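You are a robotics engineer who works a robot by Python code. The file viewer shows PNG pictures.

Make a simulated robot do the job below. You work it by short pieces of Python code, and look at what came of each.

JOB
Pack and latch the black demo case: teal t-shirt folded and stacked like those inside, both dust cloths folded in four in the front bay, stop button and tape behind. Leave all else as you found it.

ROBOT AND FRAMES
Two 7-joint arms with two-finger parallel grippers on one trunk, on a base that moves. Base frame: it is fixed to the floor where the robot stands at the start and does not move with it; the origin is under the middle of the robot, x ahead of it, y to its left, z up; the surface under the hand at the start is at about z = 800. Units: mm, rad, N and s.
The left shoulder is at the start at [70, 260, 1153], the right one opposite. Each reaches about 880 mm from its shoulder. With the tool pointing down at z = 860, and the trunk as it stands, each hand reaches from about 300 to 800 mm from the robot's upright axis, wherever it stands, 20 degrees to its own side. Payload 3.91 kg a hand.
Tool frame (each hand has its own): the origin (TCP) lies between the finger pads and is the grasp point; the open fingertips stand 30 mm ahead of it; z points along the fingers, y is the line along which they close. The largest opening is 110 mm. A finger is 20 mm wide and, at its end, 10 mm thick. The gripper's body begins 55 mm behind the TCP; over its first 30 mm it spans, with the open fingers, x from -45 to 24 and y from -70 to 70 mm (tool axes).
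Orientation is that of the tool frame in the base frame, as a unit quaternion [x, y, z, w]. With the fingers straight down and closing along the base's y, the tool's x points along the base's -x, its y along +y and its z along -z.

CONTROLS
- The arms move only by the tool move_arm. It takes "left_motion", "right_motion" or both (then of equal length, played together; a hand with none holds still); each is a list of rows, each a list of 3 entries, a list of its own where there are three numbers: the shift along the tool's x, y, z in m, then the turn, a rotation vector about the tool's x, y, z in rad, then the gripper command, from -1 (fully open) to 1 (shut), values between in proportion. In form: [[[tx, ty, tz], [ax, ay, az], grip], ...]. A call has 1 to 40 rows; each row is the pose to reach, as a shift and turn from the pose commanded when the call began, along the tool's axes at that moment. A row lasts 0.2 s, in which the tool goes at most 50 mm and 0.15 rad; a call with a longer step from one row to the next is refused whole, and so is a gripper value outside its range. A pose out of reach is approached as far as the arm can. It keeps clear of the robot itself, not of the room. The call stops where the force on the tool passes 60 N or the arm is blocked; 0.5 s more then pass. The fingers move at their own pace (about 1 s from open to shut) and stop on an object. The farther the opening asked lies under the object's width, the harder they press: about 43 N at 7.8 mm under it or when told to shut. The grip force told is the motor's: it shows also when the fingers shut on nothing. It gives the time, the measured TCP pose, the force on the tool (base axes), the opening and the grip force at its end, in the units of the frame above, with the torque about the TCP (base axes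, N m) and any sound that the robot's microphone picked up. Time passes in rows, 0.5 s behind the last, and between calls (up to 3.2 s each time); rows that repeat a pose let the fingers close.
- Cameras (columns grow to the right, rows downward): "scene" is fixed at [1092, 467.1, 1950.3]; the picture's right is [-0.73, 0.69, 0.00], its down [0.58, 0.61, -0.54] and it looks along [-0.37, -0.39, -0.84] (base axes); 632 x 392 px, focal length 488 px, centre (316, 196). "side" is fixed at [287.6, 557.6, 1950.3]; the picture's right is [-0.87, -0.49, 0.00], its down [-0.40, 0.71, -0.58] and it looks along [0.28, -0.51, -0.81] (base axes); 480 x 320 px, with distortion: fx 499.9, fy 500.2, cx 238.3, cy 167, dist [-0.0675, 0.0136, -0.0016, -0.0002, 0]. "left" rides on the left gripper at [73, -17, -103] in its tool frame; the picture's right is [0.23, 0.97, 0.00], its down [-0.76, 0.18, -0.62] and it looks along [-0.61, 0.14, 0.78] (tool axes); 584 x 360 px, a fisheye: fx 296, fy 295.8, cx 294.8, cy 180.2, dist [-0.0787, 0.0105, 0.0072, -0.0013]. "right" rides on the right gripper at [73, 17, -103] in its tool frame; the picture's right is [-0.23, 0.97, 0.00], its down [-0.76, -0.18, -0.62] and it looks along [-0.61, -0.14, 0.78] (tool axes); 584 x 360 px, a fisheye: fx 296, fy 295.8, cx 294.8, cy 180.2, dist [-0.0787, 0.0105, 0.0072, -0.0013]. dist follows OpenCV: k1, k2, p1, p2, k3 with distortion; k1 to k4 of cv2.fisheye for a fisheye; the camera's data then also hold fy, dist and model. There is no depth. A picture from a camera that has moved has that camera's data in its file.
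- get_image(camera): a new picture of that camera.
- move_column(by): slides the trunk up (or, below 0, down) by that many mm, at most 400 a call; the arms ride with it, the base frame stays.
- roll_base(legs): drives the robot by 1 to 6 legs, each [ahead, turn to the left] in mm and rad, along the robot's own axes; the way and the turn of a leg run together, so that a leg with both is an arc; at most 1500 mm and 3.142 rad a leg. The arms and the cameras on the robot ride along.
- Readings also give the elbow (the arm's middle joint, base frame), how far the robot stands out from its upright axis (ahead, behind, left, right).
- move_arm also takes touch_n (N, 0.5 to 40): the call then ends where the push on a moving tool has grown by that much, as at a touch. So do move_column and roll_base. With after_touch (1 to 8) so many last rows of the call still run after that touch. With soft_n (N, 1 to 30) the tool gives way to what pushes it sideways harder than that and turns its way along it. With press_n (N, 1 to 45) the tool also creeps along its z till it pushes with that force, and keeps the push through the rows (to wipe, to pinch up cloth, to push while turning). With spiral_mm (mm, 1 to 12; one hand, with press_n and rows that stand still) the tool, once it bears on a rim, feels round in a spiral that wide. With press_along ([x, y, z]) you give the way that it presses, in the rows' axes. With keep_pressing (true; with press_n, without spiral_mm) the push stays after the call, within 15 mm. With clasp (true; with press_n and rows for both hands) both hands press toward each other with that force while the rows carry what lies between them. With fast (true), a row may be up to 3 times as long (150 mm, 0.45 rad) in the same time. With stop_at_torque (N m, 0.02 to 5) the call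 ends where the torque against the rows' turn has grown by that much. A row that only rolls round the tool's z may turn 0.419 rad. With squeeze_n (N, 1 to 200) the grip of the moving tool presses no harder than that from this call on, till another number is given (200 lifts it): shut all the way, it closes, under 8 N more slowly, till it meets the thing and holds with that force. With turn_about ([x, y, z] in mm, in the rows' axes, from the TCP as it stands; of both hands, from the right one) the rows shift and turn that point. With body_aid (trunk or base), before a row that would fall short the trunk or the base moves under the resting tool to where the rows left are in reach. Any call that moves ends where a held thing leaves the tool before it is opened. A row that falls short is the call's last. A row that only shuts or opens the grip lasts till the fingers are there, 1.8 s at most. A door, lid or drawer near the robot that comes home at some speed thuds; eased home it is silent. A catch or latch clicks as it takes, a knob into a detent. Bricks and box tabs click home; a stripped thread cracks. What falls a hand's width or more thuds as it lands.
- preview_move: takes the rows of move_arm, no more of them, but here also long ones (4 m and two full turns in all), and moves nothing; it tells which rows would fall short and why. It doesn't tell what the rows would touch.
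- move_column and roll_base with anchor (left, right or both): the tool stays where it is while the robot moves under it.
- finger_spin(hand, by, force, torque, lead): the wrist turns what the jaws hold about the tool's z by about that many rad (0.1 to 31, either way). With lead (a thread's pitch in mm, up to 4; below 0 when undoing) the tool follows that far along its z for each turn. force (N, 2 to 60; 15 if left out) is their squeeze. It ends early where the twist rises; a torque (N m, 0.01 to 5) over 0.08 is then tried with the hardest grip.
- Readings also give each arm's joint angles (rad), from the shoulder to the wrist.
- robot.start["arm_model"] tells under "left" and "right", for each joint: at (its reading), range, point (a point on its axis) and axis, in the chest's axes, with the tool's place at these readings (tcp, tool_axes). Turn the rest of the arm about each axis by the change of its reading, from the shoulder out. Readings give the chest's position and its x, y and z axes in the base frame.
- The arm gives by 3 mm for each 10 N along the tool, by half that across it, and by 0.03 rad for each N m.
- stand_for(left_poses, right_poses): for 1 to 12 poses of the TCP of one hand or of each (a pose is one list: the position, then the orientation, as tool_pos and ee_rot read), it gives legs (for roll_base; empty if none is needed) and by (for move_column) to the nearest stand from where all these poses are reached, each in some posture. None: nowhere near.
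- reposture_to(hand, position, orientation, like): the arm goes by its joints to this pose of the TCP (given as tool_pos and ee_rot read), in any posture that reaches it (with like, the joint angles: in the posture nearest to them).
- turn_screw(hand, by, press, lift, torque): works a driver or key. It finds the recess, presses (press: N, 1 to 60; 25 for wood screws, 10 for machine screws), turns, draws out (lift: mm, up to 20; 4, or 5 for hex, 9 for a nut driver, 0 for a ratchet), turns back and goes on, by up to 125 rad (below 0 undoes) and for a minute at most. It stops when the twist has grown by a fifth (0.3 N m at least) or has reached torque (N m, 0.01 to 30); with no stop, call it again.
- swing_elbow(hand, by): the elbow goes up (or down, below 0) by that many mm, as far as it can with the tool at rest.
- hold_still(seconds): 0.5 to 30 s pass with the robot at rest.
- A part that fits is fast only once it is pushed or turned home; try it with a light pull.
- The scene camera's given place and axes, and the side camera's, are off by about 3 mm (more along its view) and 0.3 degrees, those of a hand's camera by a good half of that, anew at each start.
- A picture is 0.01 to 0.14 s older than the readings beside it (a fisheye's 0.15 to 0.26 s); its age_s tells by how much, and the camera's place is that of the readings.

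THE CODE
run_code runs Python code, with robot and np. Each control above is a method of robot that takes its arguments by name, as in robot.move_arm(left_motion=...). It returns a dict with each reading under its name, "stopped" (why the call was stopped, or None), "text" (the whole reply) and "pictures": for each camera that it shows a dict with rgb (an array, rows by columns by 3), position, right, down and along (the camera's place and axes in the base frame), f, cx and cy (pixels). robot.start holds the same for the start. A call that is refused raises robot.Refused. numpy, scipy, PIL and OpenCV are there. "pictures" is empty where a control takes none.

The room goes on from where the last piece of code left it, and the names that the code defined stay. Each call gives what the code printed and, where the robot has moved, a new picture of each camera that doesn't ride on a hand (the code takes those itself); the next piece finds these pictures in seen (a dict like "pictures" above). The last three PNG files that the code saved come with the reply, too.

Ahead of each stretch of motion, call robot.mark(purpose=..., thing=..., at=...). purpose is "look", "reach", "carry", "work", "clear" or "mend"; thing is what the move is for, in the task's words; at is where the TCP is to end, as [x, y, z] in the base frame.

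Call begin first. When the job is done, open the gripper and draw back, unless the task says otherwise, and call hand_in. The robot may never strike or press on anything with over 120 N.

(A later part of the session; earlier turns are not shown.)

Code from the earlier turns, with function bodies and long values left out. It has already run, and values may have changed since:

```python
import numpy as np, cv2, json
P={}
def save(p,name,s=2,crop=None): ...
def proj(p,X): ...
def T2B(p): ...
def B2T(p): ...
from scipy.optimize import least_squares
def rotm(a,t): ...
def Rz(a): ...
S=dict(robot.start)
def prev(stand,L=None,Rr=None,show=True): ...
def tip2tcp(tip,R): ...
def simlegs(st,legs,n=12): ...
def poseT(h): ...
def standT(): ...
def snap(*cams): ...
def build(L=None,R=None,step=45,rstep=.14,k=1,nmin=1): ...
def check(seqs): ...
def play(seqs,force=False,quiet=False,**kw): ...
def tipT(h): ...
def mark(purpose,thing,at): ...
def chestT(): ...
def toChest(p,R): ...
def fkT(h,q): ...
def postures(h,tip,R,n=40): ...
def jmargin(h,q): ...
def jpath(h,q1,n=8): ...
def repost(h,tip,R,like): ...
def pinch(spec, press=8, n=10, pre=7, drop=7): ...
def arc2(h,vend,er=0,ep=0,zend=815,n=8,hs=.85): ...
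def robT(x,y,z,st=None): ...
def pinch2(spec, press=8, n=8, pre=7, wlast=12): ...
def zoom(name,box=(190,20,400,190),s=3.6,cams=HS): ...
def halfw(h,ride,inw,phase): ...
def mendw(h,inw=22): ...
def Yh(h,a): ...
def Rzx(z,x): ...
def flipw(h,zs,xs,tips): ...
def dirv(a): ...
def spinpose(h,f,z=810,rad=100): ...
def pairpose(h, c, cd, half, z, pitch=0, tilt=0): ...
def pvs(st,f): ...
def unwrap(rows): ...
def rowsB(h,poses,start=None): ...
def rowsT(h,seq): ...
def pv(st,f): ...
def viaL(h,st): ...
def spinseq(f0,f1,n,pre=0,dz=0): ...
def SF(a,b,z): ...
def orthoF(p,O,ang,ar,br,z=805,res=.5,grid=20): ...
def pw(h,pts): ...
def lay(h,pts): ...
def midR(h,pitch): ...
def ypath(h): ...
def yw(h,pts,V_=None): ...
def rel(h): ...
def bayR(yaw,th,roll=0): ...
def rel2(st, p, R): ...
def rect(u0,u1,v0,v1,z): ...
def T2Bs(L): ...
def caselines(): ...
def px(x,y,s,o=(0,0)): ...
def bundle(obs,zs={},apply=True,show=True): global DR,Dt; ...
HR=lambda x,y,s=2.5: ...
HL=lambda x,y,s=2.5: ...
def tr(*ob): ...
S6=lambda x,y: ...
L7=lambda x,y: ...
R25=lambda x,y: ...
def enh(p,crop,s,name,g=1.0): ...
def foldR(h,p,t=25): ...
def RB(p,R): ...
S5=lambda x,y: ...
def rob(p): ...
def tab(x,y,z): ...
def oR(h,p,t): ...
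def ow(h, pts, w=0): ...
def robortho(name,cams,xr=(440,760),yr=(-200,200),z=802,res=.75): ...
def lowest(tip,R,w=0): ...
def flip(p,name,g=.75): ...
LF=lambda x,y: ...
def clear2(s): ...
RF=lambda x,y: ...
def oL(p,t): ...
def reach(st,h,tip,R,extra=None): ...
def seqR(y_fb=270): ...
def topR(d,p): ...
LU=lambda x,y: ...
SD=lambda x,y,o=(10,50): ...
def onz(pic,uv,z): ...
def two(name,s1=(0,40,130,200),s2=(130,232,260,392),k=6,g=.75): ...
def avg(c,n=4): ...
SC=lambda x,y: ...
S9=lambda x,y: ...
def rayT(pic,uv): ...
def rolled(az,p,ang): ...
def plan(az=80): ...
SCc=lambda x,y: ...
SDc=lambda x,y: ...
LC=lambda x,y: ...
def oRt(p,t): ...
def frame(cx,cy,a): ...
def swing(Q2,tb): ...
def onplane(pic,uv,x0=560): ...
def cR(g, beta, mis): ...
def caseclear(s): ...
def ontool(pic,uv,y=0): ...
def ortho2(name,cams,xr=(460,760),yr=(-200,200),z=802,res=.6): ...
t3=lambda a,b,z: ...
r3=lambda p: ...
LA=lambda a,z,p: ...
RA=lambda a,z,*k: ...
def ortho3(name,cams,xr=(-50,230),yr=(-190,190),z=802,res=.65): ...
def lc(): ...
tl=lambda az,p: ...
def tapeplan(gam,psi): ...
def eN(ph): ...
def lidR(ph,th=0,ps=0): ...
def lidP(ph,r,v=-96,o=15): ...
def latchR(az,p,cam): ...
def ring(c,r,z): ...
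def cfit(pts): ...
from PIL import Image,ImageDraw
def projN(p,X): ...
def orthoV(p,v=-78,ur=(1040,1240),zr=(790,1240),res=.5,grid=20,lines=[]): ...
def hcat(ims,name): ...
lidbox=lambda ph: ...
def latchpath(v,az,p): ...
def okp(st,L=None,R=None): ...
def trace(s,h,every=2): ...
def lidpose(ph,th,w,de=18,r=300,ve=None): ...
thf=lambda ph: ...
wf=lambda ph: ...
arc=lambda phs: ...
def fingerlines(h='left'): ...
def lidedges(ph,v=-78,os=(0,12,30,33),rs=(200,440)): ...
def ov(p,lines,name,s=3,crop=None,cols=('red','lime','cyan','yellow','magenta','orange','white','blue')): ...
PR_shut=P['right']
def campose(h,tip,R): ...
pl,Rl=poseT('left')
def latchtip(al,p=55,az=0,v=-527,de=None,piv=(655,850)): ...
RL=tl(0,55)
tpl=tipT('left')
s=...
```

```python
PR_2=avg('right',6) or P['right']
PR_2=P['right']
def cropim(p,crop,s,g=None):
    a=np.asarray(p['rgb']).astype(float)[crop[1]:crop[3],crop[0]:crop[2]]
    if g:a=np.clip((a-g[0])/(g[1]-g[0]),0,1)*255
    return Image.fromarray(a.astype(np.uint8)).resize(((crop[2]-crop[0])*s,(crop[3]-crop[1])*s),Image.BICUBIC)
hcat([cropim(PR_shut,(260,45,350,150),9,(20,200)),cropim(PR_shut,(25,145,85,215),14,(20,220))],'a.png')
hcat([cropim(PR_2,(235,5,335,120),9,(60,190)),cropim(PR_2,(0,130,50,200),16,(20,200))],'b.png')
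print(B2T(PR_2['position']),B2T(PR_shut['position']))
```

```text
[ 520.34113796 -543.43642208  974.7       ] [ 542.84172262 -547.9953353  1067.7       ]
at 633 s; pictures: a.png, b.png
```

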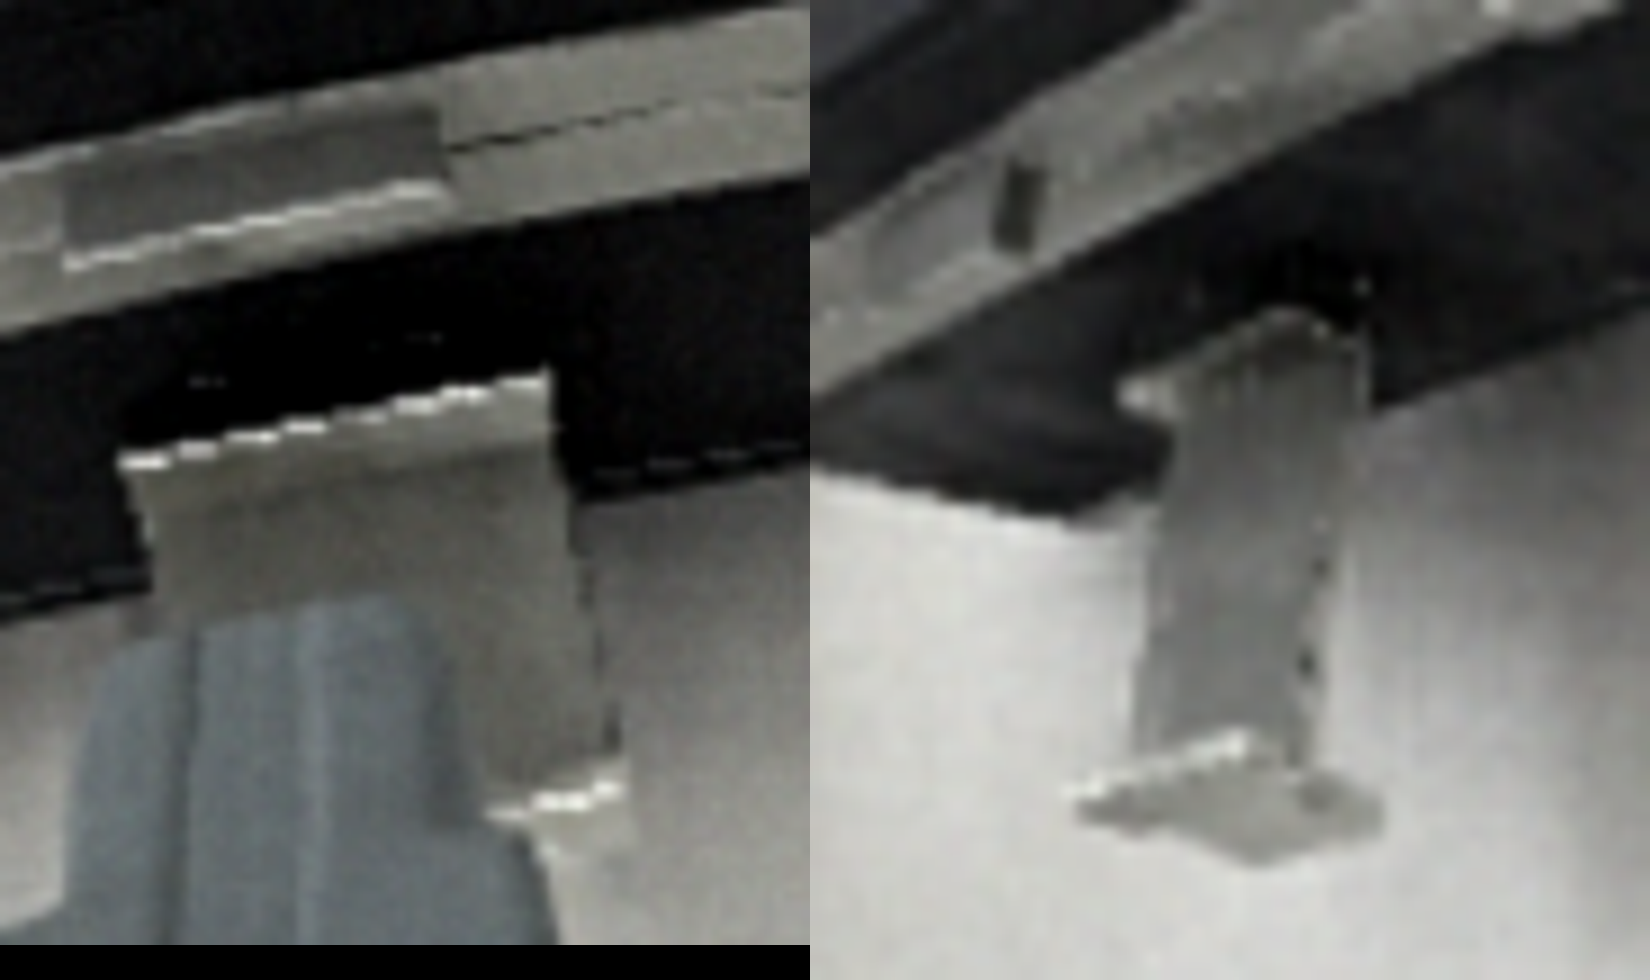

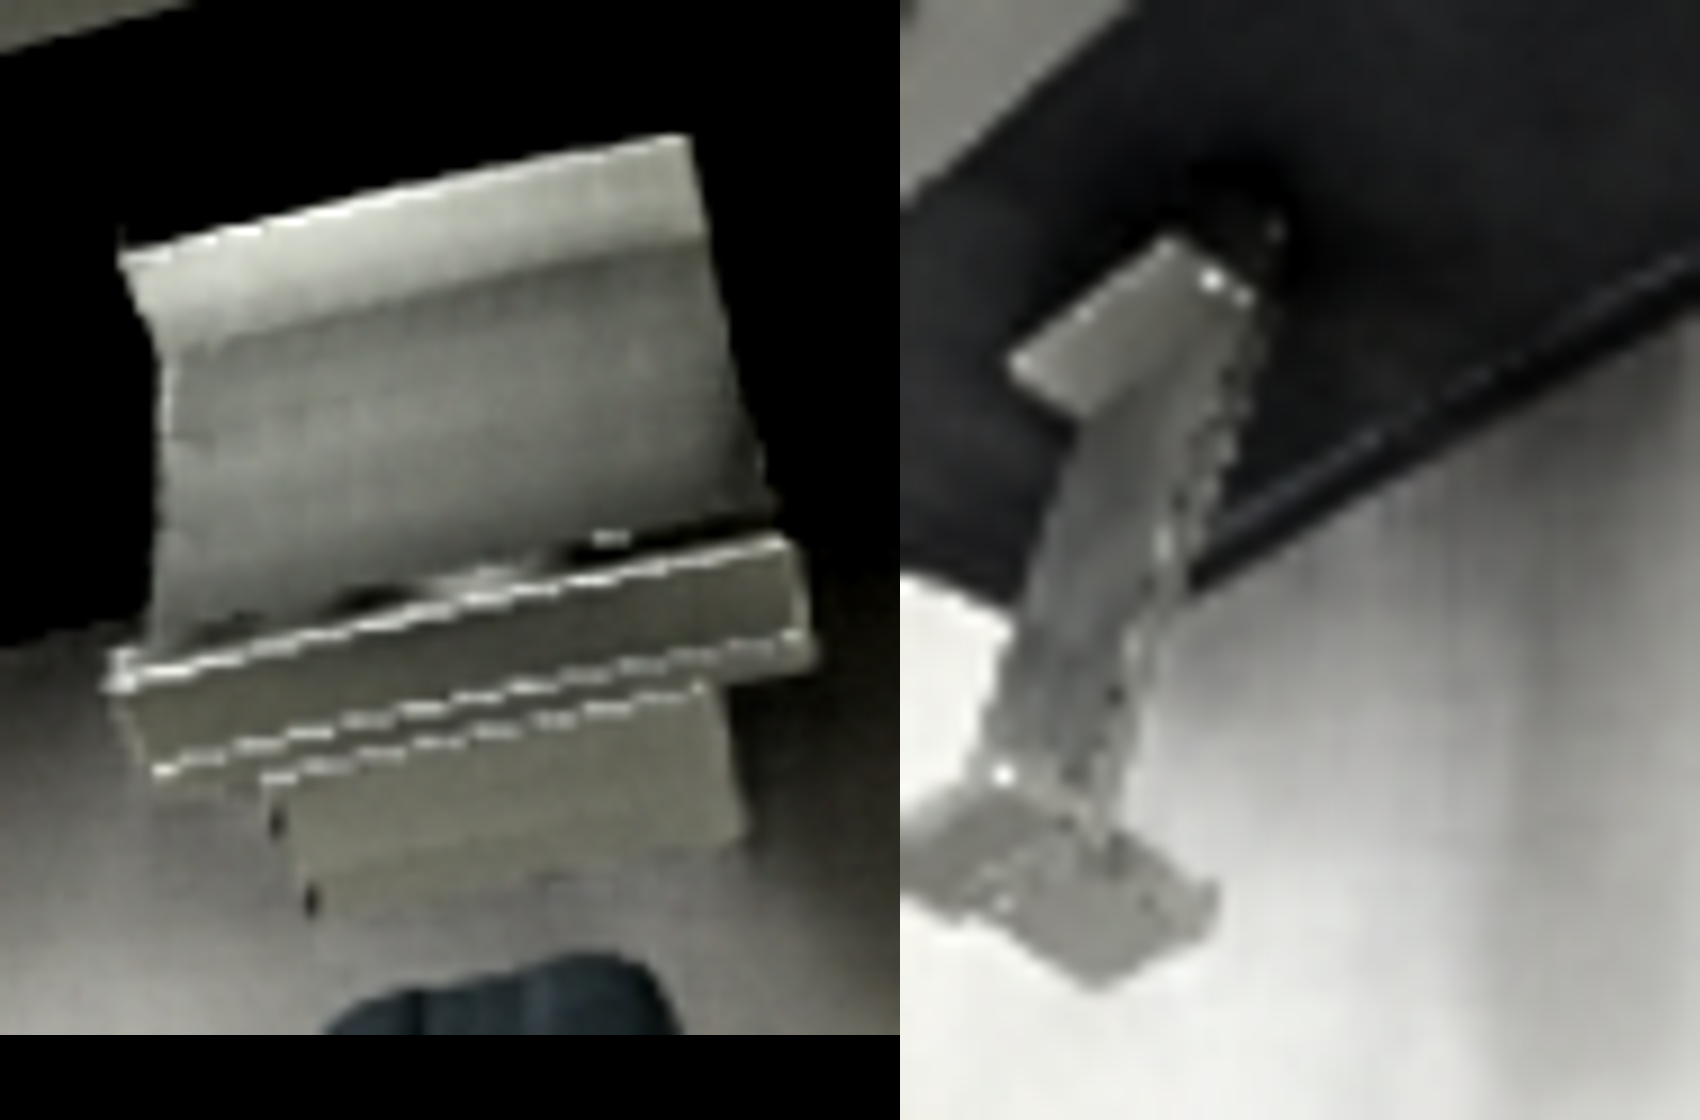

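```python
def pk(x,y,x0,y0,s,ox=0):return np.array([(x-ox)/s+x0-.5,y/s+y0-.5])
A1=lambda x,y:(PR_shut,pk(x,y,260,45,9));A2=lambda x,y:(PR_shut,pk(x,y,25,145,14,810))
B1=lambda x,y:(PR_2,pk(x,y,235,5,9));B2=lambda x,y:(PR_2,pk(x,y,0,130,16,900))
def tri(*ob):
    f=lambda X:np.concatenate([proj(p,T2B(X))-uv for p,uv in ob]);s=least_squares(f,[630,-400,850]);return s.x.round(1),s.fun.round(1)
print('R flange TR',tri(A1(548,378),B1(690,138)))
print('R flange TL',tri(A1(120,465),B1(120,262)))
print('R hook TR',tri(A1(622,790),B1(790,542)))
print('L flange TR',tri(A2(1285,312),B2(1172,238)))
print('L flange TL',tri(A2(1118,392),B2(1008,365)))
print('L hook TR',tri(A2(1245,742),B2(1003,775)))
print('L tab BR',tri(A2(1385,822),B2(1218,925)))
print('L tab BL',tri(A2(1258,868),B2(1098,992)))
# tab corners of the right latch on planes u=const
def onu(ob,u):
    p,uv=ob;s=least_squares(lambda x:proj(p,T2B(np.array([u,x[0],x[1]])))-uv,[-500,850]);return s.x.round(1)
for u in(607,610,613,616):print(u,'hook',onu(B1(790,542),u),onu(B1(108,688),u),'plate',onu(B1(815,668),u),'tab top',onu(B1(715,685),u),onu(B1(265,782),u),'tab bot',onu(B1(745,835),u),onu(B1(310,915),u))
```

```text
R flange TR (array([ 653.7, -548. ,  852.2]), array([-1.2,  0.2,  0.9, -0.1]))
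R flange TL (array([ 653.9, -508.7,  852.7]), array([-0.7,  0.2,  0.5, -0.2]))
R hook TR (array([ 611.3, -547.3,  858.7]), array([-0.6,  0.1,  0.4, -0.1]))
L flange TR (array([ 657.1, -210.5,  853.3]), array([ 0., -0., -0.,  0.]))
L flange TL (array([ 656.5, -174. ,  854.2]), array([-0.1,  0.2,  0.1, -0.1]))
L hook TR (array([ 614. , -214.8,  860.8]), array([-0.3,  0.6,  0.4, -0.5]))
L tab BR (array([ 611.5, -203.9,  834.5]), array([-0.,  0.,  0., -0.]))
L tab BL (array([ 610.3, -177.2,  835.3]), array([-0.,  0.,  0., -0.]))
607 hook [-546.9  864.2] [-510.   864.4] plate [-547.1  852.2] tab top [-541.4  852.3] [-515.3  852.1] tab bot [-541.1  835.7] [-513.9  836.7]
610 hook [-547.1  860.4] [-508.8  860.6] plate [-547.2  847.9] tab top [-541.3  848. ] [-514.3  847.8] tab bot [-541.   830.9] [-512.8  831.9]
613 hook [-547.2  856.5] [-507.7  856.8] plate [-547.3  843.7] tab top [-541.2  843.8] [-513.4  843.6] tab bot [-540.9  826.1] [-511.8  827.2]
616 hook [-547.3  852.7] [-506.5  853. ] plate [-547.4  839.4] tab top [-541.2  839.6] [-512.4  839.3] tab bot [-540.8  821.3] [-510.8  822.4]
at 633 s; pictures: none, as the robot has not moved
```

```python
def latchtip(al,R,v,piv=(657,853),q=(-47.5,-21),de=None,off=0):
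    a=np.radians(al);c,s_=np.cos(a),np.sin(a)
    Q=np.array([piv[0]+q[0]*c+q[1]*s_,v,piv[1]-q[0]*s_+q[1]*c])
    de=np.interp(al,[0,35,60,85,100],[12,8,8,12,13]) if de is None else de
    return Q+de*R[:,2]-(10+off)*R[:,0]
vR=-527.5
print([latchtip(a,RL,vR).round(1) for a in(0,15,30,45,60,75,85,95)])
sIn=build(None,[((590,vR,822),RL,0),((598,vR,816.5),RL,0),(latchtip(0,RL,vR,off=3),RL,0)],step=11,k=1)
sUp={'right':[(tip2tcp(latchtip(a,RL,vR),RL),RL,0) for a in np.arange(0,96,5)]}
print(len(sIn['right']),check({'right':sIn['right']+sUp['right']}))
r=play(sIn)
F=B2T(r['right_contact_force'])
if not r['stopped'] and np.linalg.norm(F-[-0.2,1.8,-1])<3:
    mark('work','right latch',sUp['right'][-2][0])
    r=play(sUp,touch_n=14)
snap('right','scene');save(P['right'],'a.png',2.5);save(P['scene'],'b.png',8,(160,10,300,190))
```

```text
[array([ 613.6, -527.5,  816.9]), array([ 608.4, -527.5,  830.9]), array([ 606.6, -527.5,  845.5]), array([ 609.4, -527.5,  859. ]), array([ 615.9, -527.5,  870.9]), array([ 627.2, -527.5,  879.3]), array([ 636. , -527.5,  883.4]), array([ 644.9, -527.5,  886.7])]
5 every row is in reach
t=635.1 stopped=None
 left: T[ 781.9   26.3 1010.7] tip[779.5   5.  989.7] z[-0.08 -0.71 -0.7 ] y[ 0.07 -0.7   0.71] F[ 0.1 -1.  -0.4] w=77.5 g=0.1 q=[ 1.7   0.19 -2.23  2.38 -0.16 -0.57  0.22] elb[ 964.  339. 1317.]
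 right: T[ 586.8 -527.8  830.4] tip[ 611.4 -527.7  813.2] z[ 0.82  0.   -0.57] y[-0.   -1.   -0.01] F[-0.1  1.8 -0.9] w=0.0 g=32.6 q=[ 2.04  2.51 -2.49  1.65 -0.41  0.38 -2.5 ] elb[ 222. -362. 1133.]
 stand [ 485.1  102.5   -6.3 1287.8]
 right joints allow a turn about the tool's z of: [5.585, -0.524]
t=639.6 stopped=stopped in row 20 (right hand): the force on the tool changed by as much as was asked; the commanded pose now lies on the row's line, as far along as the tool got
 left: T[ 782.    26.6 1011. ] tip[779.7   5.3 990. ] z[-0.08 -0.71 -0.7 ] y[ 0.07 -0.7   0.71] F[-0.1 -0.9 -0.7] w=77.5 g=0.0 q=[ 1.7   0.19 -2.23  2.37 -0.16 -0.57  0.21] elb[ 964.  340. 1317.]
 right: T[ 606.5 -526.7  896.9] tip[ 630.8 -526.9  879.3] z[ 0.81 -0.01 -0.59] y[-0.01 -1.    0.  ] F[-3.   1.9 -5.4] w=0.0 g=32.6 q=[ 1.92  2.49 -2.33  1.86 -0.44  0.26 -2.36] elb[ 209. -368. 1170.]
 stand [ 484.7  101.8   -6.3 1288.5]
 right joints allow a turn about the tool's z of: [5.411, -0.698]
 heard: click
 stopped in row 20 (right hand): the force on the tool changed by as much as was asked; the commanded pose now lies on the row's line, as far along as the tool got
at 640 s; pictures: scene, side, a.png, b.png
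```

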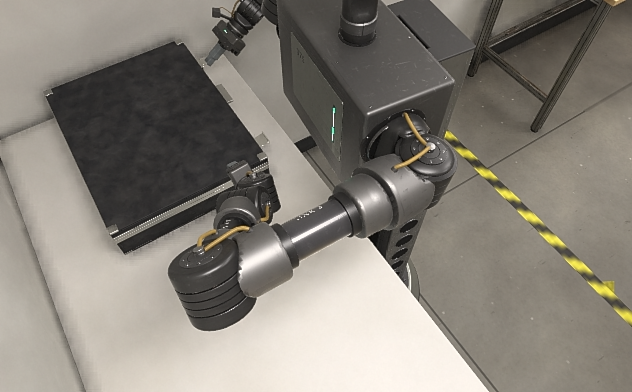

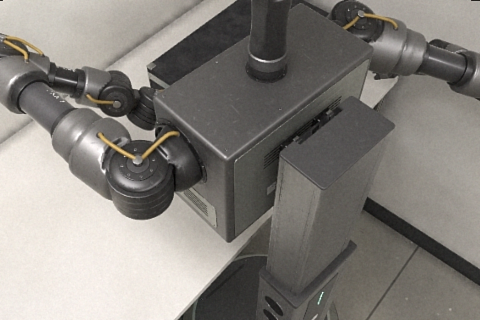

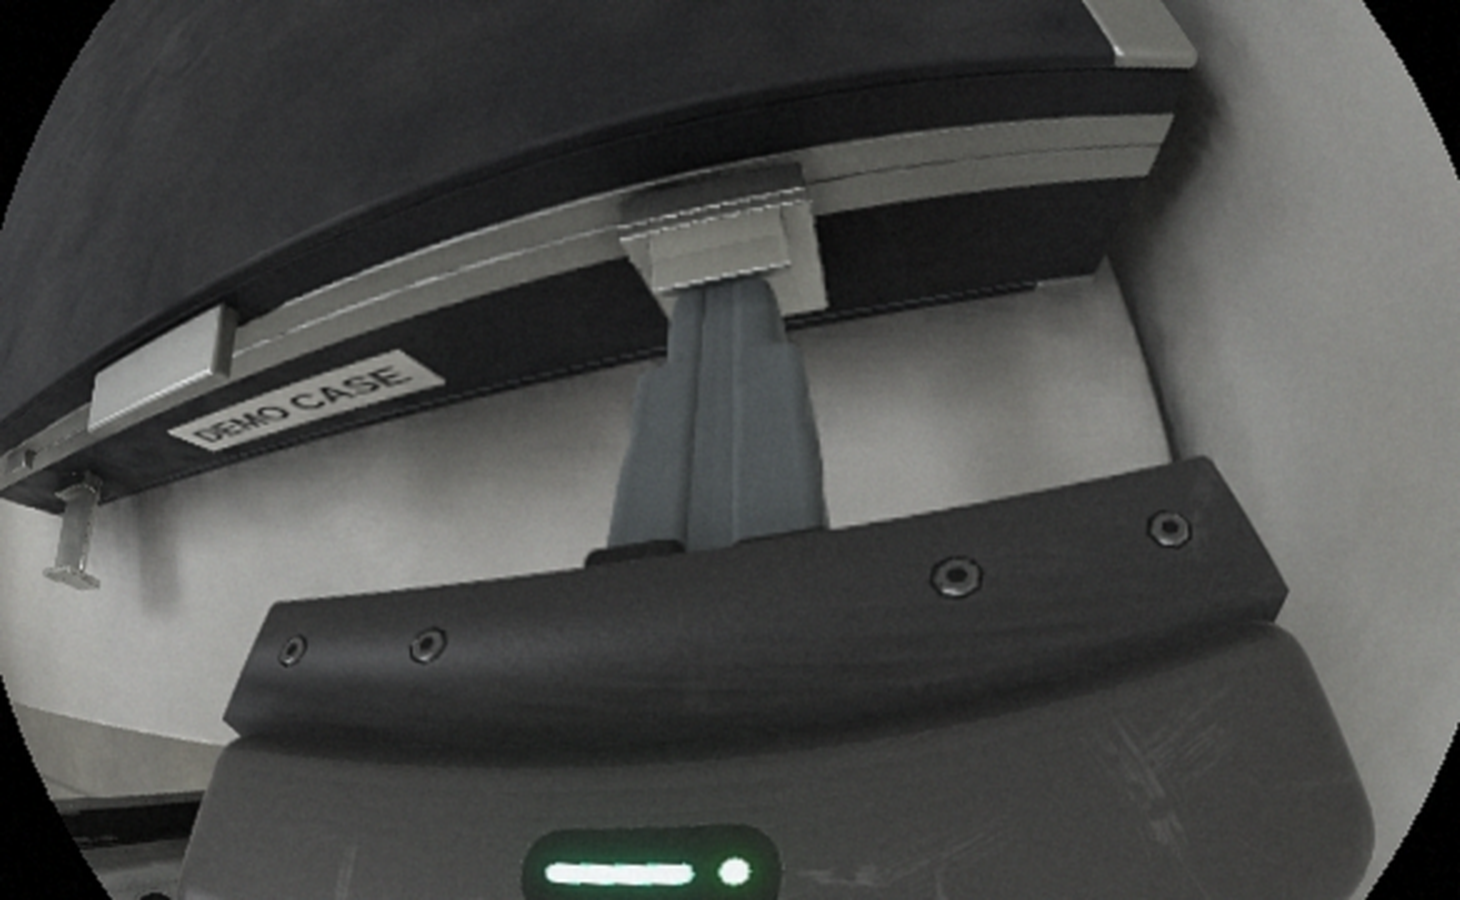

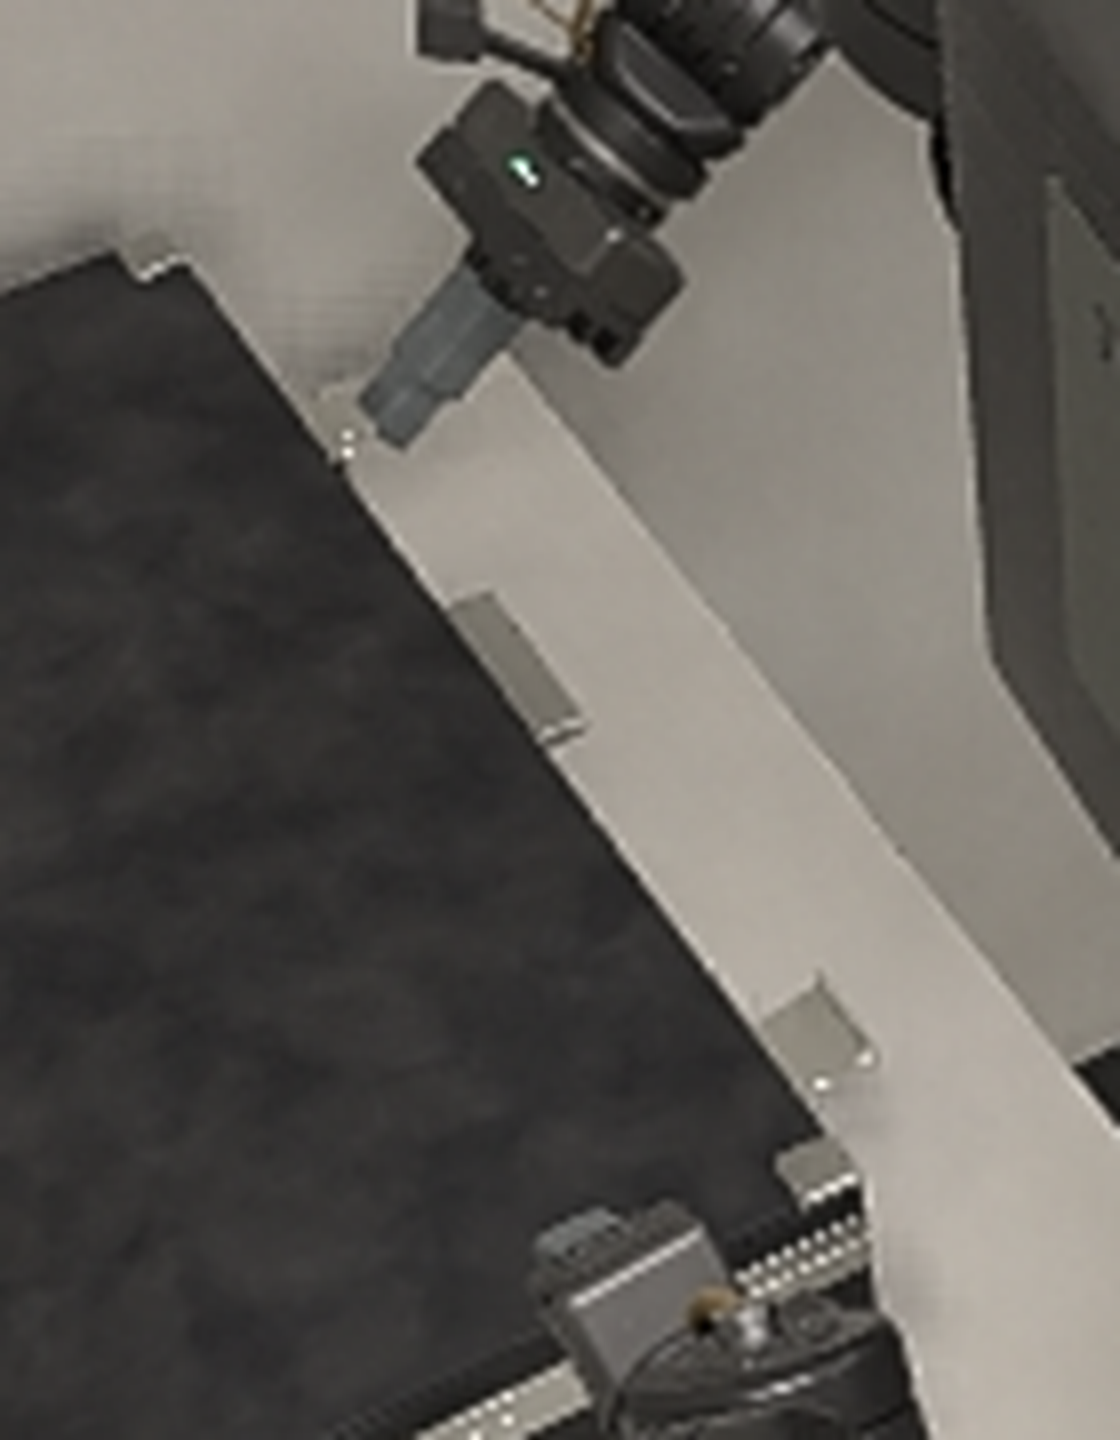

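```python
PR_3=P['right']
save(PR_3,'a.png',9,(225,40,355,150))
vL=-191.
def Rb(p,b):
    R=tl(0,p)@rotm([1,0,0],np.radians(b));return R
print(Rb(55,30)[:,2].round(2))
def lp(R,v=vL):
    pts=[np.array([585,-420,865.]),np.array([585,v-20,840.]),latchtip(0,R,v,piv=(659,854),off=3)]+[latchtip(a,R,v,piv=(659,854)) for a in(30,60,90)]
    return [(tip2tcp(x,R),R) for x in pts]
stC=standT()[:3]
for dz in(0,70,135):
    for p in(45,55):
        print(dz,p,[(b,okp((*stC,dz),None,lp(Rb(p,b)))) for b in(0,10,20,30,40,-10,-20,-30,-40)])
print(S['trunk travel left (down, up)'])
```

```text
[ 0.71  0.5  -0.5 ]
0 45 [(0, '--'), (10, '--'), (20, '--'), (30, '--'), (40, '--'), (-10, '--'), (-20, '--'), (-30, '--'), (-40, '--')]
0 55 [(0, '--'), (10, '--'), (20, '--'), (30, '--'), (40, '--'), (-10, '--'), (-20, '--'), (-30, '--'), (-40, '--')]
70 45 [(0, '--'), (10, '--'), (20, '--'), (30, '--'), (40, '--'), (-10, '--'), (-20, '--'), (-30, '--'), (-40, '--')]
70 55 [(0, '--'), (10, '--'), (20, '--'), (30, '--'), (40, '--'), (-10, '--'), (-20, '--'), (-30, '--'), (-40, '--')]
135 45 [(0, '--'), (10, '--'), (20, '--'), (30, '--'), (40, '--'), (-10, '--'), (-20, '--'), (-30, '--'), (-40, '--')]
135 55 [(0, '--'), (10, '--'), (20, '--'), (30, '--'), (40, '--'), (-10, '--'), (-20, '--'), (-30, '--'), (-40, '--')]
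[-798.0, 142.0]
at 640 s; pictures: scene, side, a.png
```

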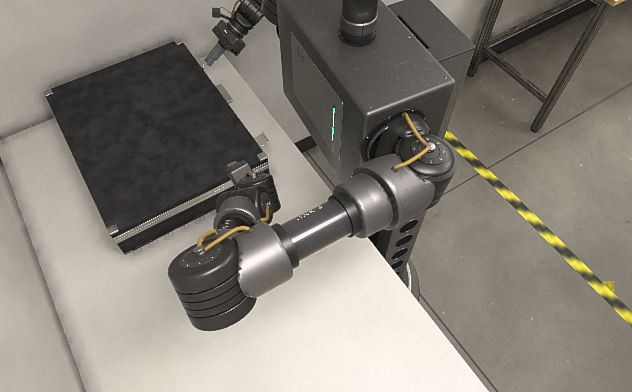

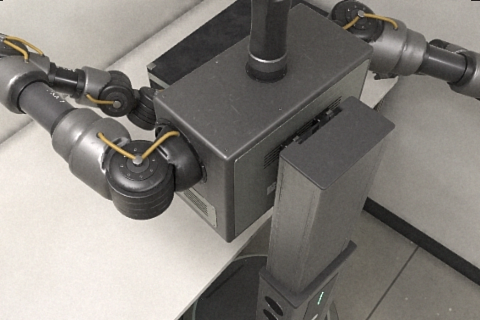

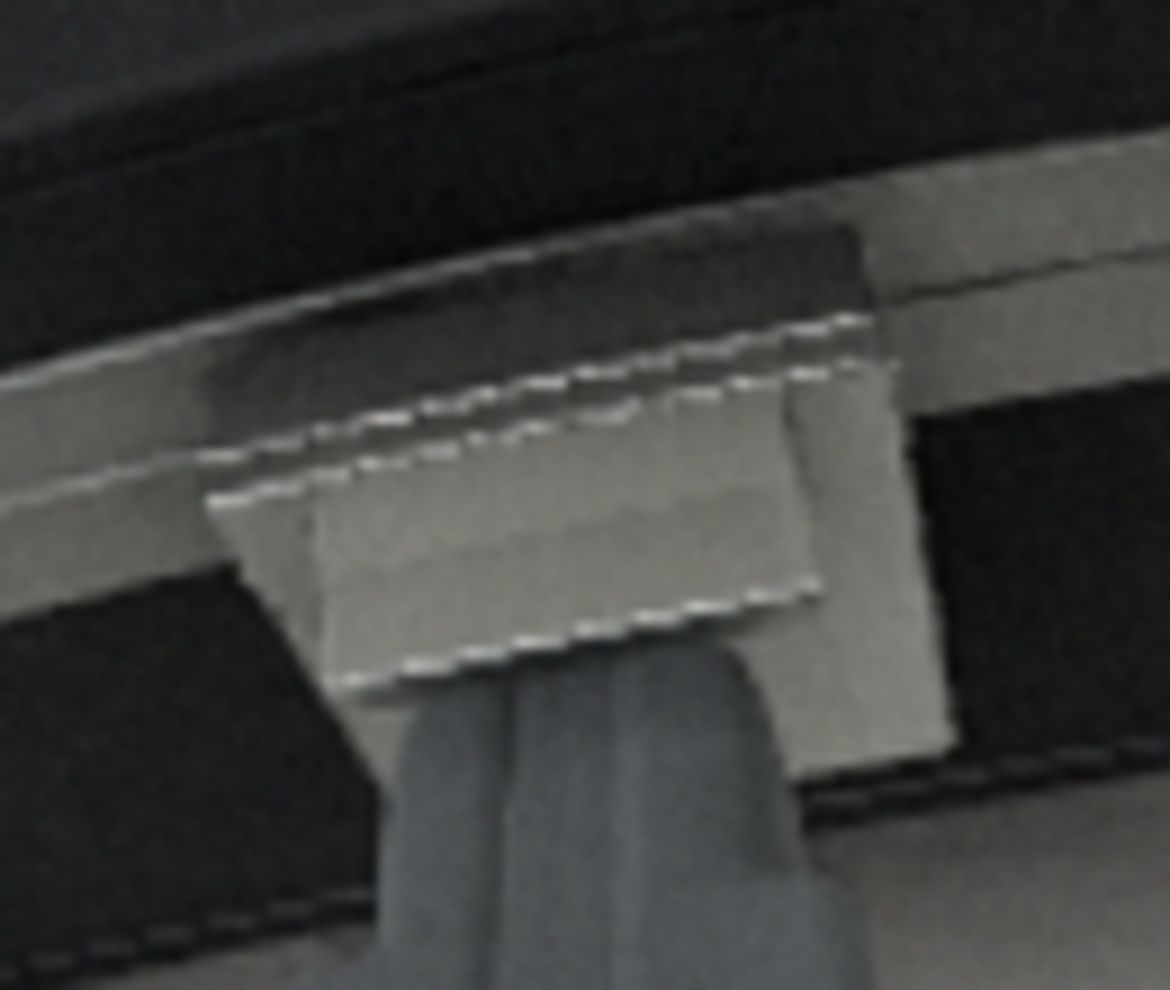

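```python
for dz,p,b in((135,55,0),(135,45,30),(0,45,40)):
    print(dz,p,b,prev((*stC,dz),None,lp(Rb(p,b)),show=False)['text'][:500],'\n')
def back(d,turn=0):
    return tuple(simlegs(standT(),[[-d,np.radians(turn)]])[-1][:3])
for d,t in((100,0),(150,0),(200,0),(250,0),(300,0),(150,10),(200,10)):
    st=back(d,t)
    print(d,t,np.round(st),[(dz,b,okp((*st,dz),None,lp(Rb(55,b)))) for dz in(0,135) for b in(0,20)])
```

```text
135 55 0 right hand would fall short: row 1, 2, 3, 4, 5, 6 (row 1: joint 2, 3 at its end (1 is at the shoulder); short by 105.0 mm and 0.0 rad; another posture of the arm reaches the last pose; with body_aid the robot looks for a place from which the rows are in reach) 

135 45 30 right hand would fall short: row 2, 3, 4, 5, 6 (row 2: joint 2, 3 at its end (1 is at the shoulder); short by 167.0 mm and 0.0 rad; another posture of the arm reaches the last pose; with body_aid the robot looks for a place from which the rows are in reach) 

0 45 40 right hand would fall short: row 2, 3, 4, 5, 6 (row 2: joint 2, 3 at its end (1 is at the shoulder); short by 43.0 mm and 0.0 rad; another posture of the arm reaches the last pose; with body_aid the robot looks for a place from which the rows are in reach) 

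100 0 [385. 113.  -6.] [(0, 0, '--'), (0, 20, '--'), (135, 0, '--'), (135, 20, '--')]
150 0 [336. 118.  -6.] [(0, 0, '--'), (0, 20, '--'), (135, 0, '--'), (135, 20, '--')]
200 0 [286. 124.  -6.] [(0, 0, '--'), (0, 20, '--'), (135, 0, '--'), (135, 20, '--')]
250 0 [236. 129.  -6.] [(0, 0, '--'), (0, 20, '--'), (135, 0, '--'), (135, 20, '--')]
300 0 [187. 135.  -6.] [(0, 0, '--'), (0, 20, '--'), (135, 0, '--'), (135, 20, '--')]
150 10 [335. 105.   4.] [(0, 0, '--'), (0, 20, '--'), (135, 0, '--'), (135, 20, '--')]
200 10 [285. 106.   4.] [(0, 0, '--'), (0, 20, '--'), (135, 0, '--'), (135, 20, '--')]
at 640 s; pictures: scene, side
```

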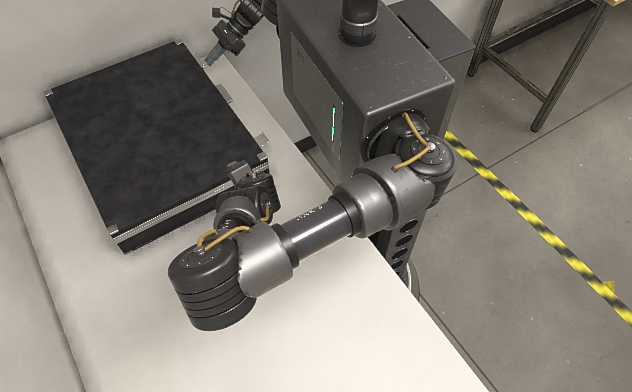

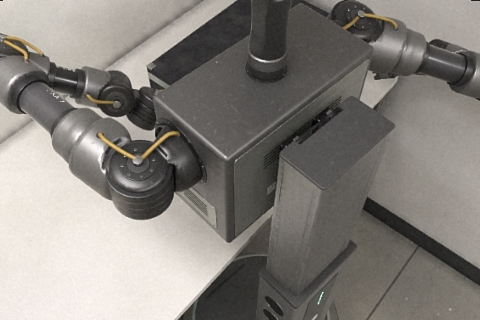

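```python
def lpL(R,v=vL):
    pts=[np.array([680,-60,960.]),np.array([600,v+50,860.]),latchtip(0,R,v,piv=(659,854),off=3)]+[latchtip(a,R,v,piv=(659,854)) for a in(30,60,90)]
    return [(tip2tcp(x,R),R) for x in pts]
import re
def why(r):
    t=r['text']
    return 'OK' if 'every row is in reach' in t else re.sub(r'; with body_aid.*','',t.replace('hand would fall short','').replace('(1 is at the shoulder)',''))[:170]
for dz in(0,135):
    for nm,R in(('b-30 p50',Rb(50,-30)),('b-45 p50',Rb(50,-45)),('b-55 p50',Rb(50,-55)),('tl-50',tl(-50,50)),('tl-70',tl(-70,50)),('tl-50,35',tl(-50,35))):
        print(dz,nm,why(prev((*stC,dz),lpL(R),None,show=False)))
```

```text
0 b-30 p50 left : row 1, 2, 3, 4, 5, 6 (row 1: joint 2 at its end ; short by 94.0 mm and 0.646 rad; no clear posture reaches the last pose from here; it does with the base -300.0 mm
0 b-45 p50 left : row 1, 2, 3, 4, 5, 6 (row 1: joint 2 at its end ; short by 80.0 mm and 0.559 rad; no clear posture reaches the last pose from here; it does with the base -200.0 mm
0 b-55 p50 left : row 1, 2, 3, 4, 5, 6 (row 1: the arm would meet the robot's body; short by 58.0 mm and 0.401 rad; the last pose is in reach with the trunk moved by -600.0 mm
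0 tl-50 left : row 1, 2, 3, 4, 5, 6 (row 1: joint 2, 5 at its end ; short by 71.0 mm and 0.646 rad; no clear posture reaches the last pose from here; it does with the base -200.0
0 tl-70 left : row 1, 2, 3, 4, 5, 6 (row 1: joint 2, 5 at its end ; short by 41.0 mm and 0.419 rad; the last pose is in reach with the trunk moved by -600.0 mm
0 tl-50,35 left : row 1, 2, 3, 4, 5, 6 (row 1: joint 2, 5 at its end ; short by 53.0 mm and 0.454 rad; no clear posture reaches the last pose from here; it does with the base -300.0
135 b-30 p50 left : row 1, 2, 3, 4, 5, 6 (row 1: joint 2 at its end ; short by 133.0 mm and 0.611 rad; no clear posture reaches the last pose from here; it does with the base -300.0 m
135 b-45 p50 left : row 1, 2, 3, 4, 5, 6 (row 1: the arm can't take that pose from this posture; short by 120.0 mm and 0.541 rad; no clear posture reaches the last pose from here; it 
135 b-55 p50 left : row 3, 4, 5, 6 (row 3: the arm would meet the robot's body; short by 55.0 mm and 0.0 rad; the last pose is in reach with the trunk moved by -750.0 mm
135 tl-50 left : row 1, 2, 3, 4, 5, 6 (row 1: joint 2, 5 at its end ; short by 88.0 mm and 0.541 rad; no clear posture reaches the last pose from here; it does with the base -200.0
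135 tl-70 left : row 3, 4, 5, 6 (row 3: the arm would meet the robot's body; short by 44.0 mm and 0.0 rad; the last pose is in reach with the trunk moved by -750.0 mm
135 tl-50,35 left : row 1, 2, 3, 4, 5, 6 (row 1: the arm would meet the robot's body; short by 58.0 mm and 0.332 rad; no clear posture reaches the last pose from here; it does with th
at 640 s; pictures: scene, side
```

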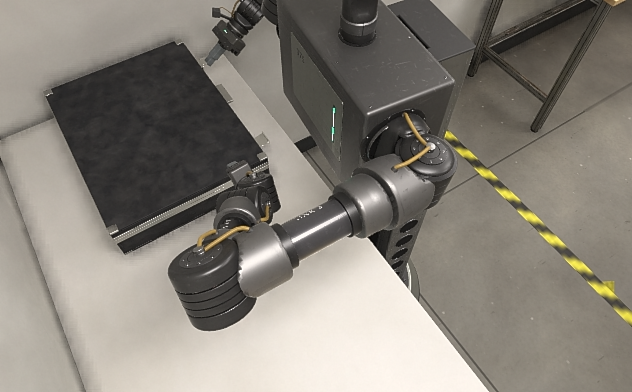

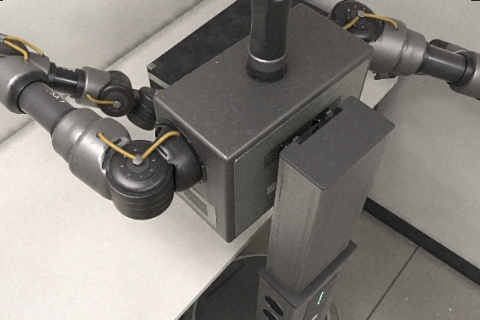

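```python
def lpL2(R,v=vL):
    pts=[np.array([585,v+15,850.]),latchtip(0,R,v,piv=(659,854),off=3)]+[latchtip(a,R,v,piv=(659,854)) for a in(30,60,90)]
    return [(tip2tcp(x,R),R) for x in pts]
for d,t in((250,0),(300,0),(350,0),(200,-20),(250,-20),(300,-20),(250,-35)):
    st=back(d,t)
    print(d,t,np.round(st),[(b,okp((*st,0),lpL2(Rb(55,b)),None)) for b in(0,-15,-25,-35)])
print()
for dz in(0,135):
  for nm,R in(('b30',Rb(50,30)),('b45',Rb(50,45)),('tl45',tl(45,50))):
    pre=[((610,-527,885),RL),((620,-520,960),tl(15,35)),((700,-440,1000),tl(50,25)),((660,-300,980),tl(50,40)),((585,-225,870),R)]
    pa=[(tip2tcp(np.array(x,float),Rr),Rr) for x,Rr in pre]+lp(R)[2:]
    print(dz,nm,why(prev((*stC,dz),None,pa,show=False)))
```

```text
250 0 [236. 129.  -6.] [(0, '--'), (-15, '--'), (-25, '--'), (-35, '--')]
300 0 [187. 135.  -6.] [(0, '--'), (-15, '--'), (-25, '--'), (-35, '--')]
350 0 [137. 140.  -6.] [(0, '--'), (-15, '--'), (-25, '--'), (-35, '--')]
200 -20 [294. 158. -26.] [(0, '--'), (-15, '--'), (-25, '--'), (-35, '--')]
250 -20 [246. 172. -26.] [(0, '--'), (-15, '--'), (-25, '--'), (-35, '--')]
300 -20 [198. 186. -26.] [(0, '--'), (-15, '--'), (-25, '--'), (-35, 'ok')]
250 -35 [259. 201. -41.] [(0, '--'), (-15, '--'), (-25, '--'), (-35, '--')]

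0 b30 OK
0 b45 OK
0 tl45 OK
135 b30 OK
135 b45 OK
135 tl45 OK
at 640 s; pictures: scene, side
```

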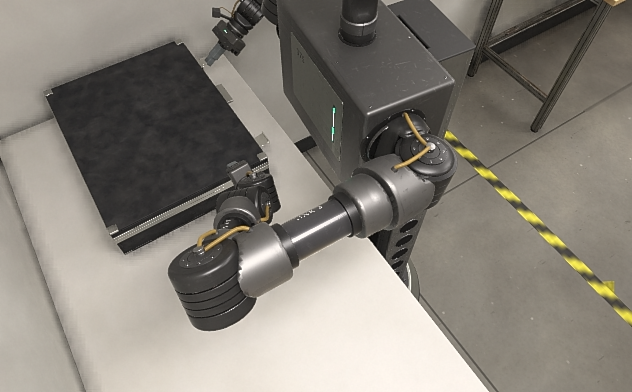

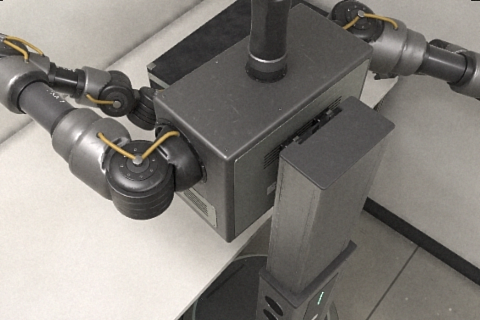

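```python
tp=tipT('right')
def pathL(R,mid):
    return [(tp+[-14,0,-1],RL,0),((600,-520,905),tl(3,50),0)]+[(m,Rm,0) for m,Rm in mid]+[((587,vL-16,865),R,0),((588,vL-8,838),R,0)]
mids={'wide':[((620,-505,955),tl(15,35)),((690,-430,990),tl(50,25)),((650,-300,970),tl(50,40))],
 'mid':[((615,-490,945),tl(20,38)),((650,-400,965),tl(50,35)),((620,-290,945),tl(48,45))],
 'tight':[((600,-470,925),tl(25,42)),((600,-380,925),tl(50,40)),((590,-280,905),tl(45,48))]}
for nm,mid in mids.items():
    for b in(15,22,30):
        R=Rb(50,b);s=build(None,pathL(R,mid),step=40,k=2)
        rest=[(tip2tcp(latchtip(a,R,vL,piv=(659,854),off=o),R),R,0) for a,o in((0,3),(30,0),(60,0),(90,0))]
        n=len(s['right'])
        r=robot.preview_move(right_motion=rowsT('right',s['right']+rest))
        print(nm,b,n,why(r))
```

```text
wide 15 25 right : row 17, 18, 19, 20, 21, 22, 23, 24, 25, 26, 27, 28, 29 (row 17: joint 4 at its end ; short by 10.0 mm and 0.052 rad; another posture of the arm reaches the last p
wide 22 25 right : row 18, 19 (row 18: joint 4 at its end ; short by 13.0 mm and 0.052 rad; another posture of the arm reaches the last pose
wide 30 24 OK
mid 15 23 right : row 27 (row 27: joint 4 at its end ; short by 7.0 mm and 0.0 rad; another posture of the arm reaches the last pose
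mid 22 22 OK
mid 30 22 OK
tight 15 21 right : row 25 (row 25: joint 4 at its end ; short by 7.0 mm and 0.0 rad; another posture of the arm reaches the last pose
tight 22 21 OK
tight 30 20 OK
at 640 s; pictures: scene, side
```

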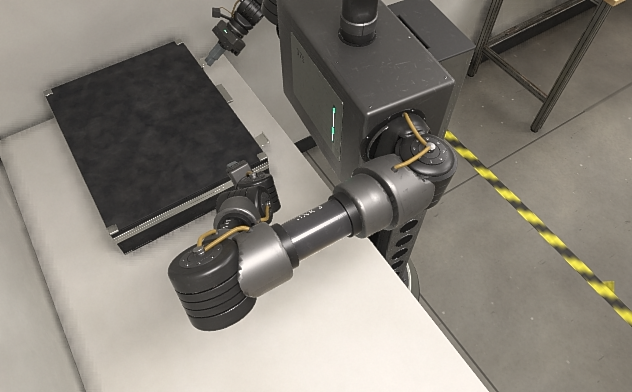

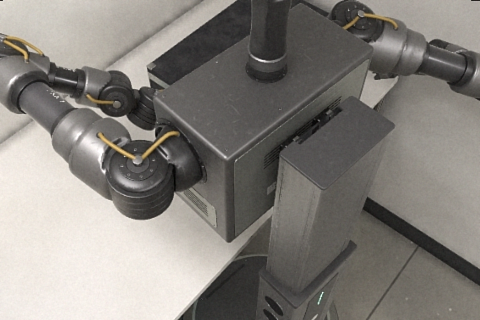

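```python
C3=lambda x,y:pk(x,y,225,40,9)
def onv(p,uv,v):
    s=least_squares(lambda x:proj(p,T2B(np.array([x[0],v,x[1]])))-uv,[640,880]);return s.x.round(1),s.fun.round(1)
def pair(p,a,b,w,vc):
    s=least_squares(lambda x:np.r_[proj(p,T2B(np.array([x[0],x[2]+w/2,x[1]])))-a,proj(p,T2B(np.array([x[0],x[2]-w/2,x[1]])))-b],[640,880,vc]);return s.x.round(1),s.fun.round(1)
for w in(39,40):
    print(w,'closed: plate end',pair(PR_3,C3(208,502),C3(893,362),w,vR),'hook far',pair(PR_3,C3(205,360),C3(858,228),w,vR),'tab',pair(PR_3,C3(330,688),C3(822,585),w*.7,vR))
    print('   open: hook',pair(PR_2,B1(108,688)[1],B1(790,542)[1],w,vR),'tab',pair(PR_2,B1(310,915)[1],B1(745,835)[1],w*.7,vR),'flange',pair(PR_2,B1(120,262)[1],B1(690,138)[1],w,vR))
print('plate bottom on u=',[(u,onu((PR_3,C3(955,748)),u)) for u in(644,648,652)],'plate end on u',[(u,onu((PR_3,C3(893,362)),u)) for u in(644,648,652)])
OBS=[([660,-642,800],[1104,-76,915]),([632,-405,888],[664,-315,903]),([630,-549,848],[664,-506,902]),([608,-213,831],[664,-169,862]),([538,-650,700],[1299,1000,800])]
GP=np.array([[x,y,z] for x in np.linspace(-45,24,6) for y in np.linspace(-70,70,11) for z in(-85,-70,-55)]+[[x,y,z] for x in(-10,10) for y in(-10,10) for z in np.linspace(-55,30,10)])
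def gclear(seq):
    out=np.full(len(OBS),1e4)
    for p,R,w in seq:
        X=p+GP@R.T
        for i,(a,b) in enumerate(OBS):out[i]=min(out[i],np.linalg.norm(X-np.clip(X,a,b),axis=1).min())
    return out.round()
RLL=Rb(50,24);s=build(None,pathL(RLL,mids['tight']),step=36,k=2)
print(len(s['right']),check(s),gclear(s['right'][1:]),clear2(s))
rest=[(tip2tcp(latchtip(a,RLL,vL,piv=(659,854),off=o),RLL),RLL,0) for a,o in((0,3),(30,0),(60,0),(90,0))];print(gclear(rest))
trace(s,'right',3)
```

```text
39 closed: plate end (array([ 649.5,  894.8, -527.6]), array([ 0.2,  0.7, -0.1, -0.7])) hook far (array([ 660.8,  893.2, -527.6]), array([ 0.2,  0.9, -0.2, -0.9])) tab (array([ 637.4,  892.1, -527.1]), array([ 0. ,  0.2, -0. , -0.2]))
   open: hook (array([ 611.7,  858.3, -527.6]), array([ 0. ,  0.1, -0. , -0.1])) tab (array([ 607. ,  836.2, -527.4]), array([ 0.1,  0.5, -0.1, -0.5])) flange (array([ 653.4,  852.8, -528. ]), array([ 0.1,  0.3, -0.1, -0.3]))
40 closed: plate end (array([ 651.6,  891.7, -527.2]), array([ 0.2,  0.7, -0.1, -0.7])) hook far (array([ 663.3,  890. , -527.2]), array([ 0.2,  0.9, -0.2, -0.9])) tab (array([ 639.2,  889. , -526.6]), array([ 0. ,  0.2, -0. , -0.2]))
   open: hook (array([ 614.1,  855.3, -527.2]), array([ 0. ,  0.1, -0. , -0.1])) tab (array([ 609.2,  832.7, -527. ]), array([ 0.1,  0.5, -0.1, -0.5])) flange (array([ 656.8,  849.7, -527.6]), array([ 0.1,  0.3, -0.1, -0.3]))
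plate bottom on u= [(644, array([-546.6,  855.6])), (648, array([-546.8,  847.5])), (652, array([-547. ,  839.3]))] plate end on u [(644, array([-546.9,  902.2])), (648, array([-547.1,  896.4])), (652, array([-547.2,  890.6]))]
23 every row is in reach [48. 32. 18. 10. 28.] {'arms': 310, 'lid': 10000, 'wallR': 43, 'wallB': 269, 'ik': 76}
[ 10.  45. 217.   0.   6.]
0 [ 595. -527.  896.] 0 [ 1.91  2.51 -2.33  1.84 -0.43  0.3  -2.38] 10 55.0 [ 524. -562.  934.] elb [ 230. -359. 1148.]
3 [ 578. -511.  936.] 0 [ 1.69  2.43 -2.18  1.94 -0.53  0.34 -2.37] 10 60.0 [ 519. -557.  983.] elb [ 225. -385. 1213.]
6 [ 582. -479.  947.] 0 [ 1.56  2.33 -2.12  2.01 -0.61  0.37 -2.46] 8 75.0 [ 466. -532. 1089.] elb [ 244. -417. 1249.]
9 [ 585. -432.  948.] 0 [ 1.49  2.25 -2.11  2.09 -0.66  0.38 -2.61] 7 86.0 [ 460. -519. 1163.] elb [ 263. -439. 1265.]
12 [ 584. -360.  943.] 0 [ 1.51  2.25 -2.22  2.25 -0.63  0.29 -2.67] 7 129.0 [ 466. -476. 1151.] elb [ 261. -436. 1260.]
15 [ 573. -281.  920.] 0 [ 1.65  2.38 -2.53  2.35 -0.52  0.16 -2.71] 3 171.0 [ 252. -428. 1261.] elb [ 225. -390. 1224.]
18 [ 568. -241.  903.] 0 [ 1.78  2.54 -2.54  2.39 -0.68  0.1  -2.51] 3 216.0 [ 221. -383. 1220.] elb [ 205. -340. 1181.]
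21 [ 567. -214.  867.] 0 [ 1.86  2.54 -2.54  2.38 -0.8   0.05 -2.3 ] 3 216.0 [ 227. -383. 1199.] elb [ 215. -341. 1158.]
22 [ 567. -211.  856.] 0 [ 1.89  2.54 -2.54  2.36 -0.84  0.05 -2.3 ] 7 213.0 [ 439. -392. 1080.] elb [ 219. -342. 1149.]
at 640 s; pictures: scene, side
```

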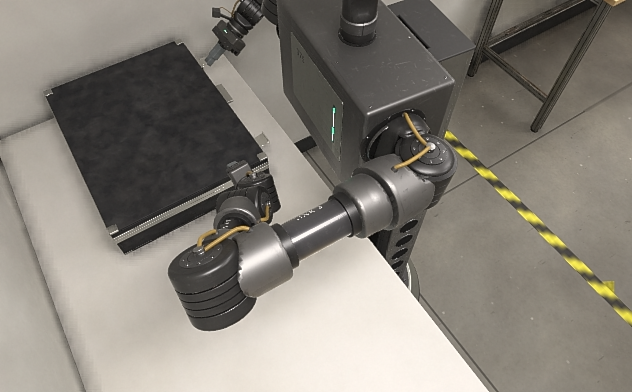

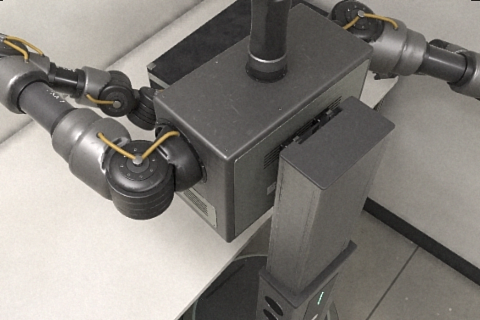

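```python
PV=(653.5,848.5);QQ=(-43,-13.5)
dL=lambda a:np.interp(a,[0,35,60,90,100],[13,10,10,13,13])
ltL=lambda a,off=0:latchtip(a,RLL,vL,piv=PV,q=QQ,de=dL(a),off=off)
mark('reach','left latch',tip2tcp(ltL(0,3),RLL))
r=play(s)
snap('right','scene');PR_4=P['right']
ov(PR_4,[[(611,-177,848),(611,-205,848),(611,-205,834.7),(611,-177,834.7),(611,-177,848)],[(614,-171,860),(614,-211,860)],[(656.5,-171,853.7),(656.5,-211,853.7)],[(664,v,879) for v in range(-640,-70,20)]],'a.png',3)
save(P['scene'],'b.png',8,(160,10,320,210))
```

```text
t=645.6 stopped=None
 left: T[ 782.    26.3 1010.9] tip[779.6   5.  989.9] z[-0.08 -0.71 -0.7 ] y[ 0.07 -0.7   0.71] F[ 0.2 -1.  -0.4] w=77.5 g=0.2 q=[ 1.7   0.19 -2.23  2.37 -0.16 -0.57  0.22] elb[ 964.  339. 1317.]
 right: T[ 566.2 -211.7  857.4] tip[ 587.4 -199.4  840.2] z[ 0.71  0.41 -0.57] y[ 0.32 -0.91 -0.26] F[-0.3  1.2 -1.2] w=0.0 g=32.9 q=[ 0.02  1.19 -2.19  2.24  1.25  0.05 -2.58] elb[ 440. -501. 1126.]
 stand [ 485.1  102.6   -6.3 1288.8]
 right joints allow a turn about the tool's z of: [5.585, -0.349]
at 646 s; pictures: scene, side, a.png, b.png
```

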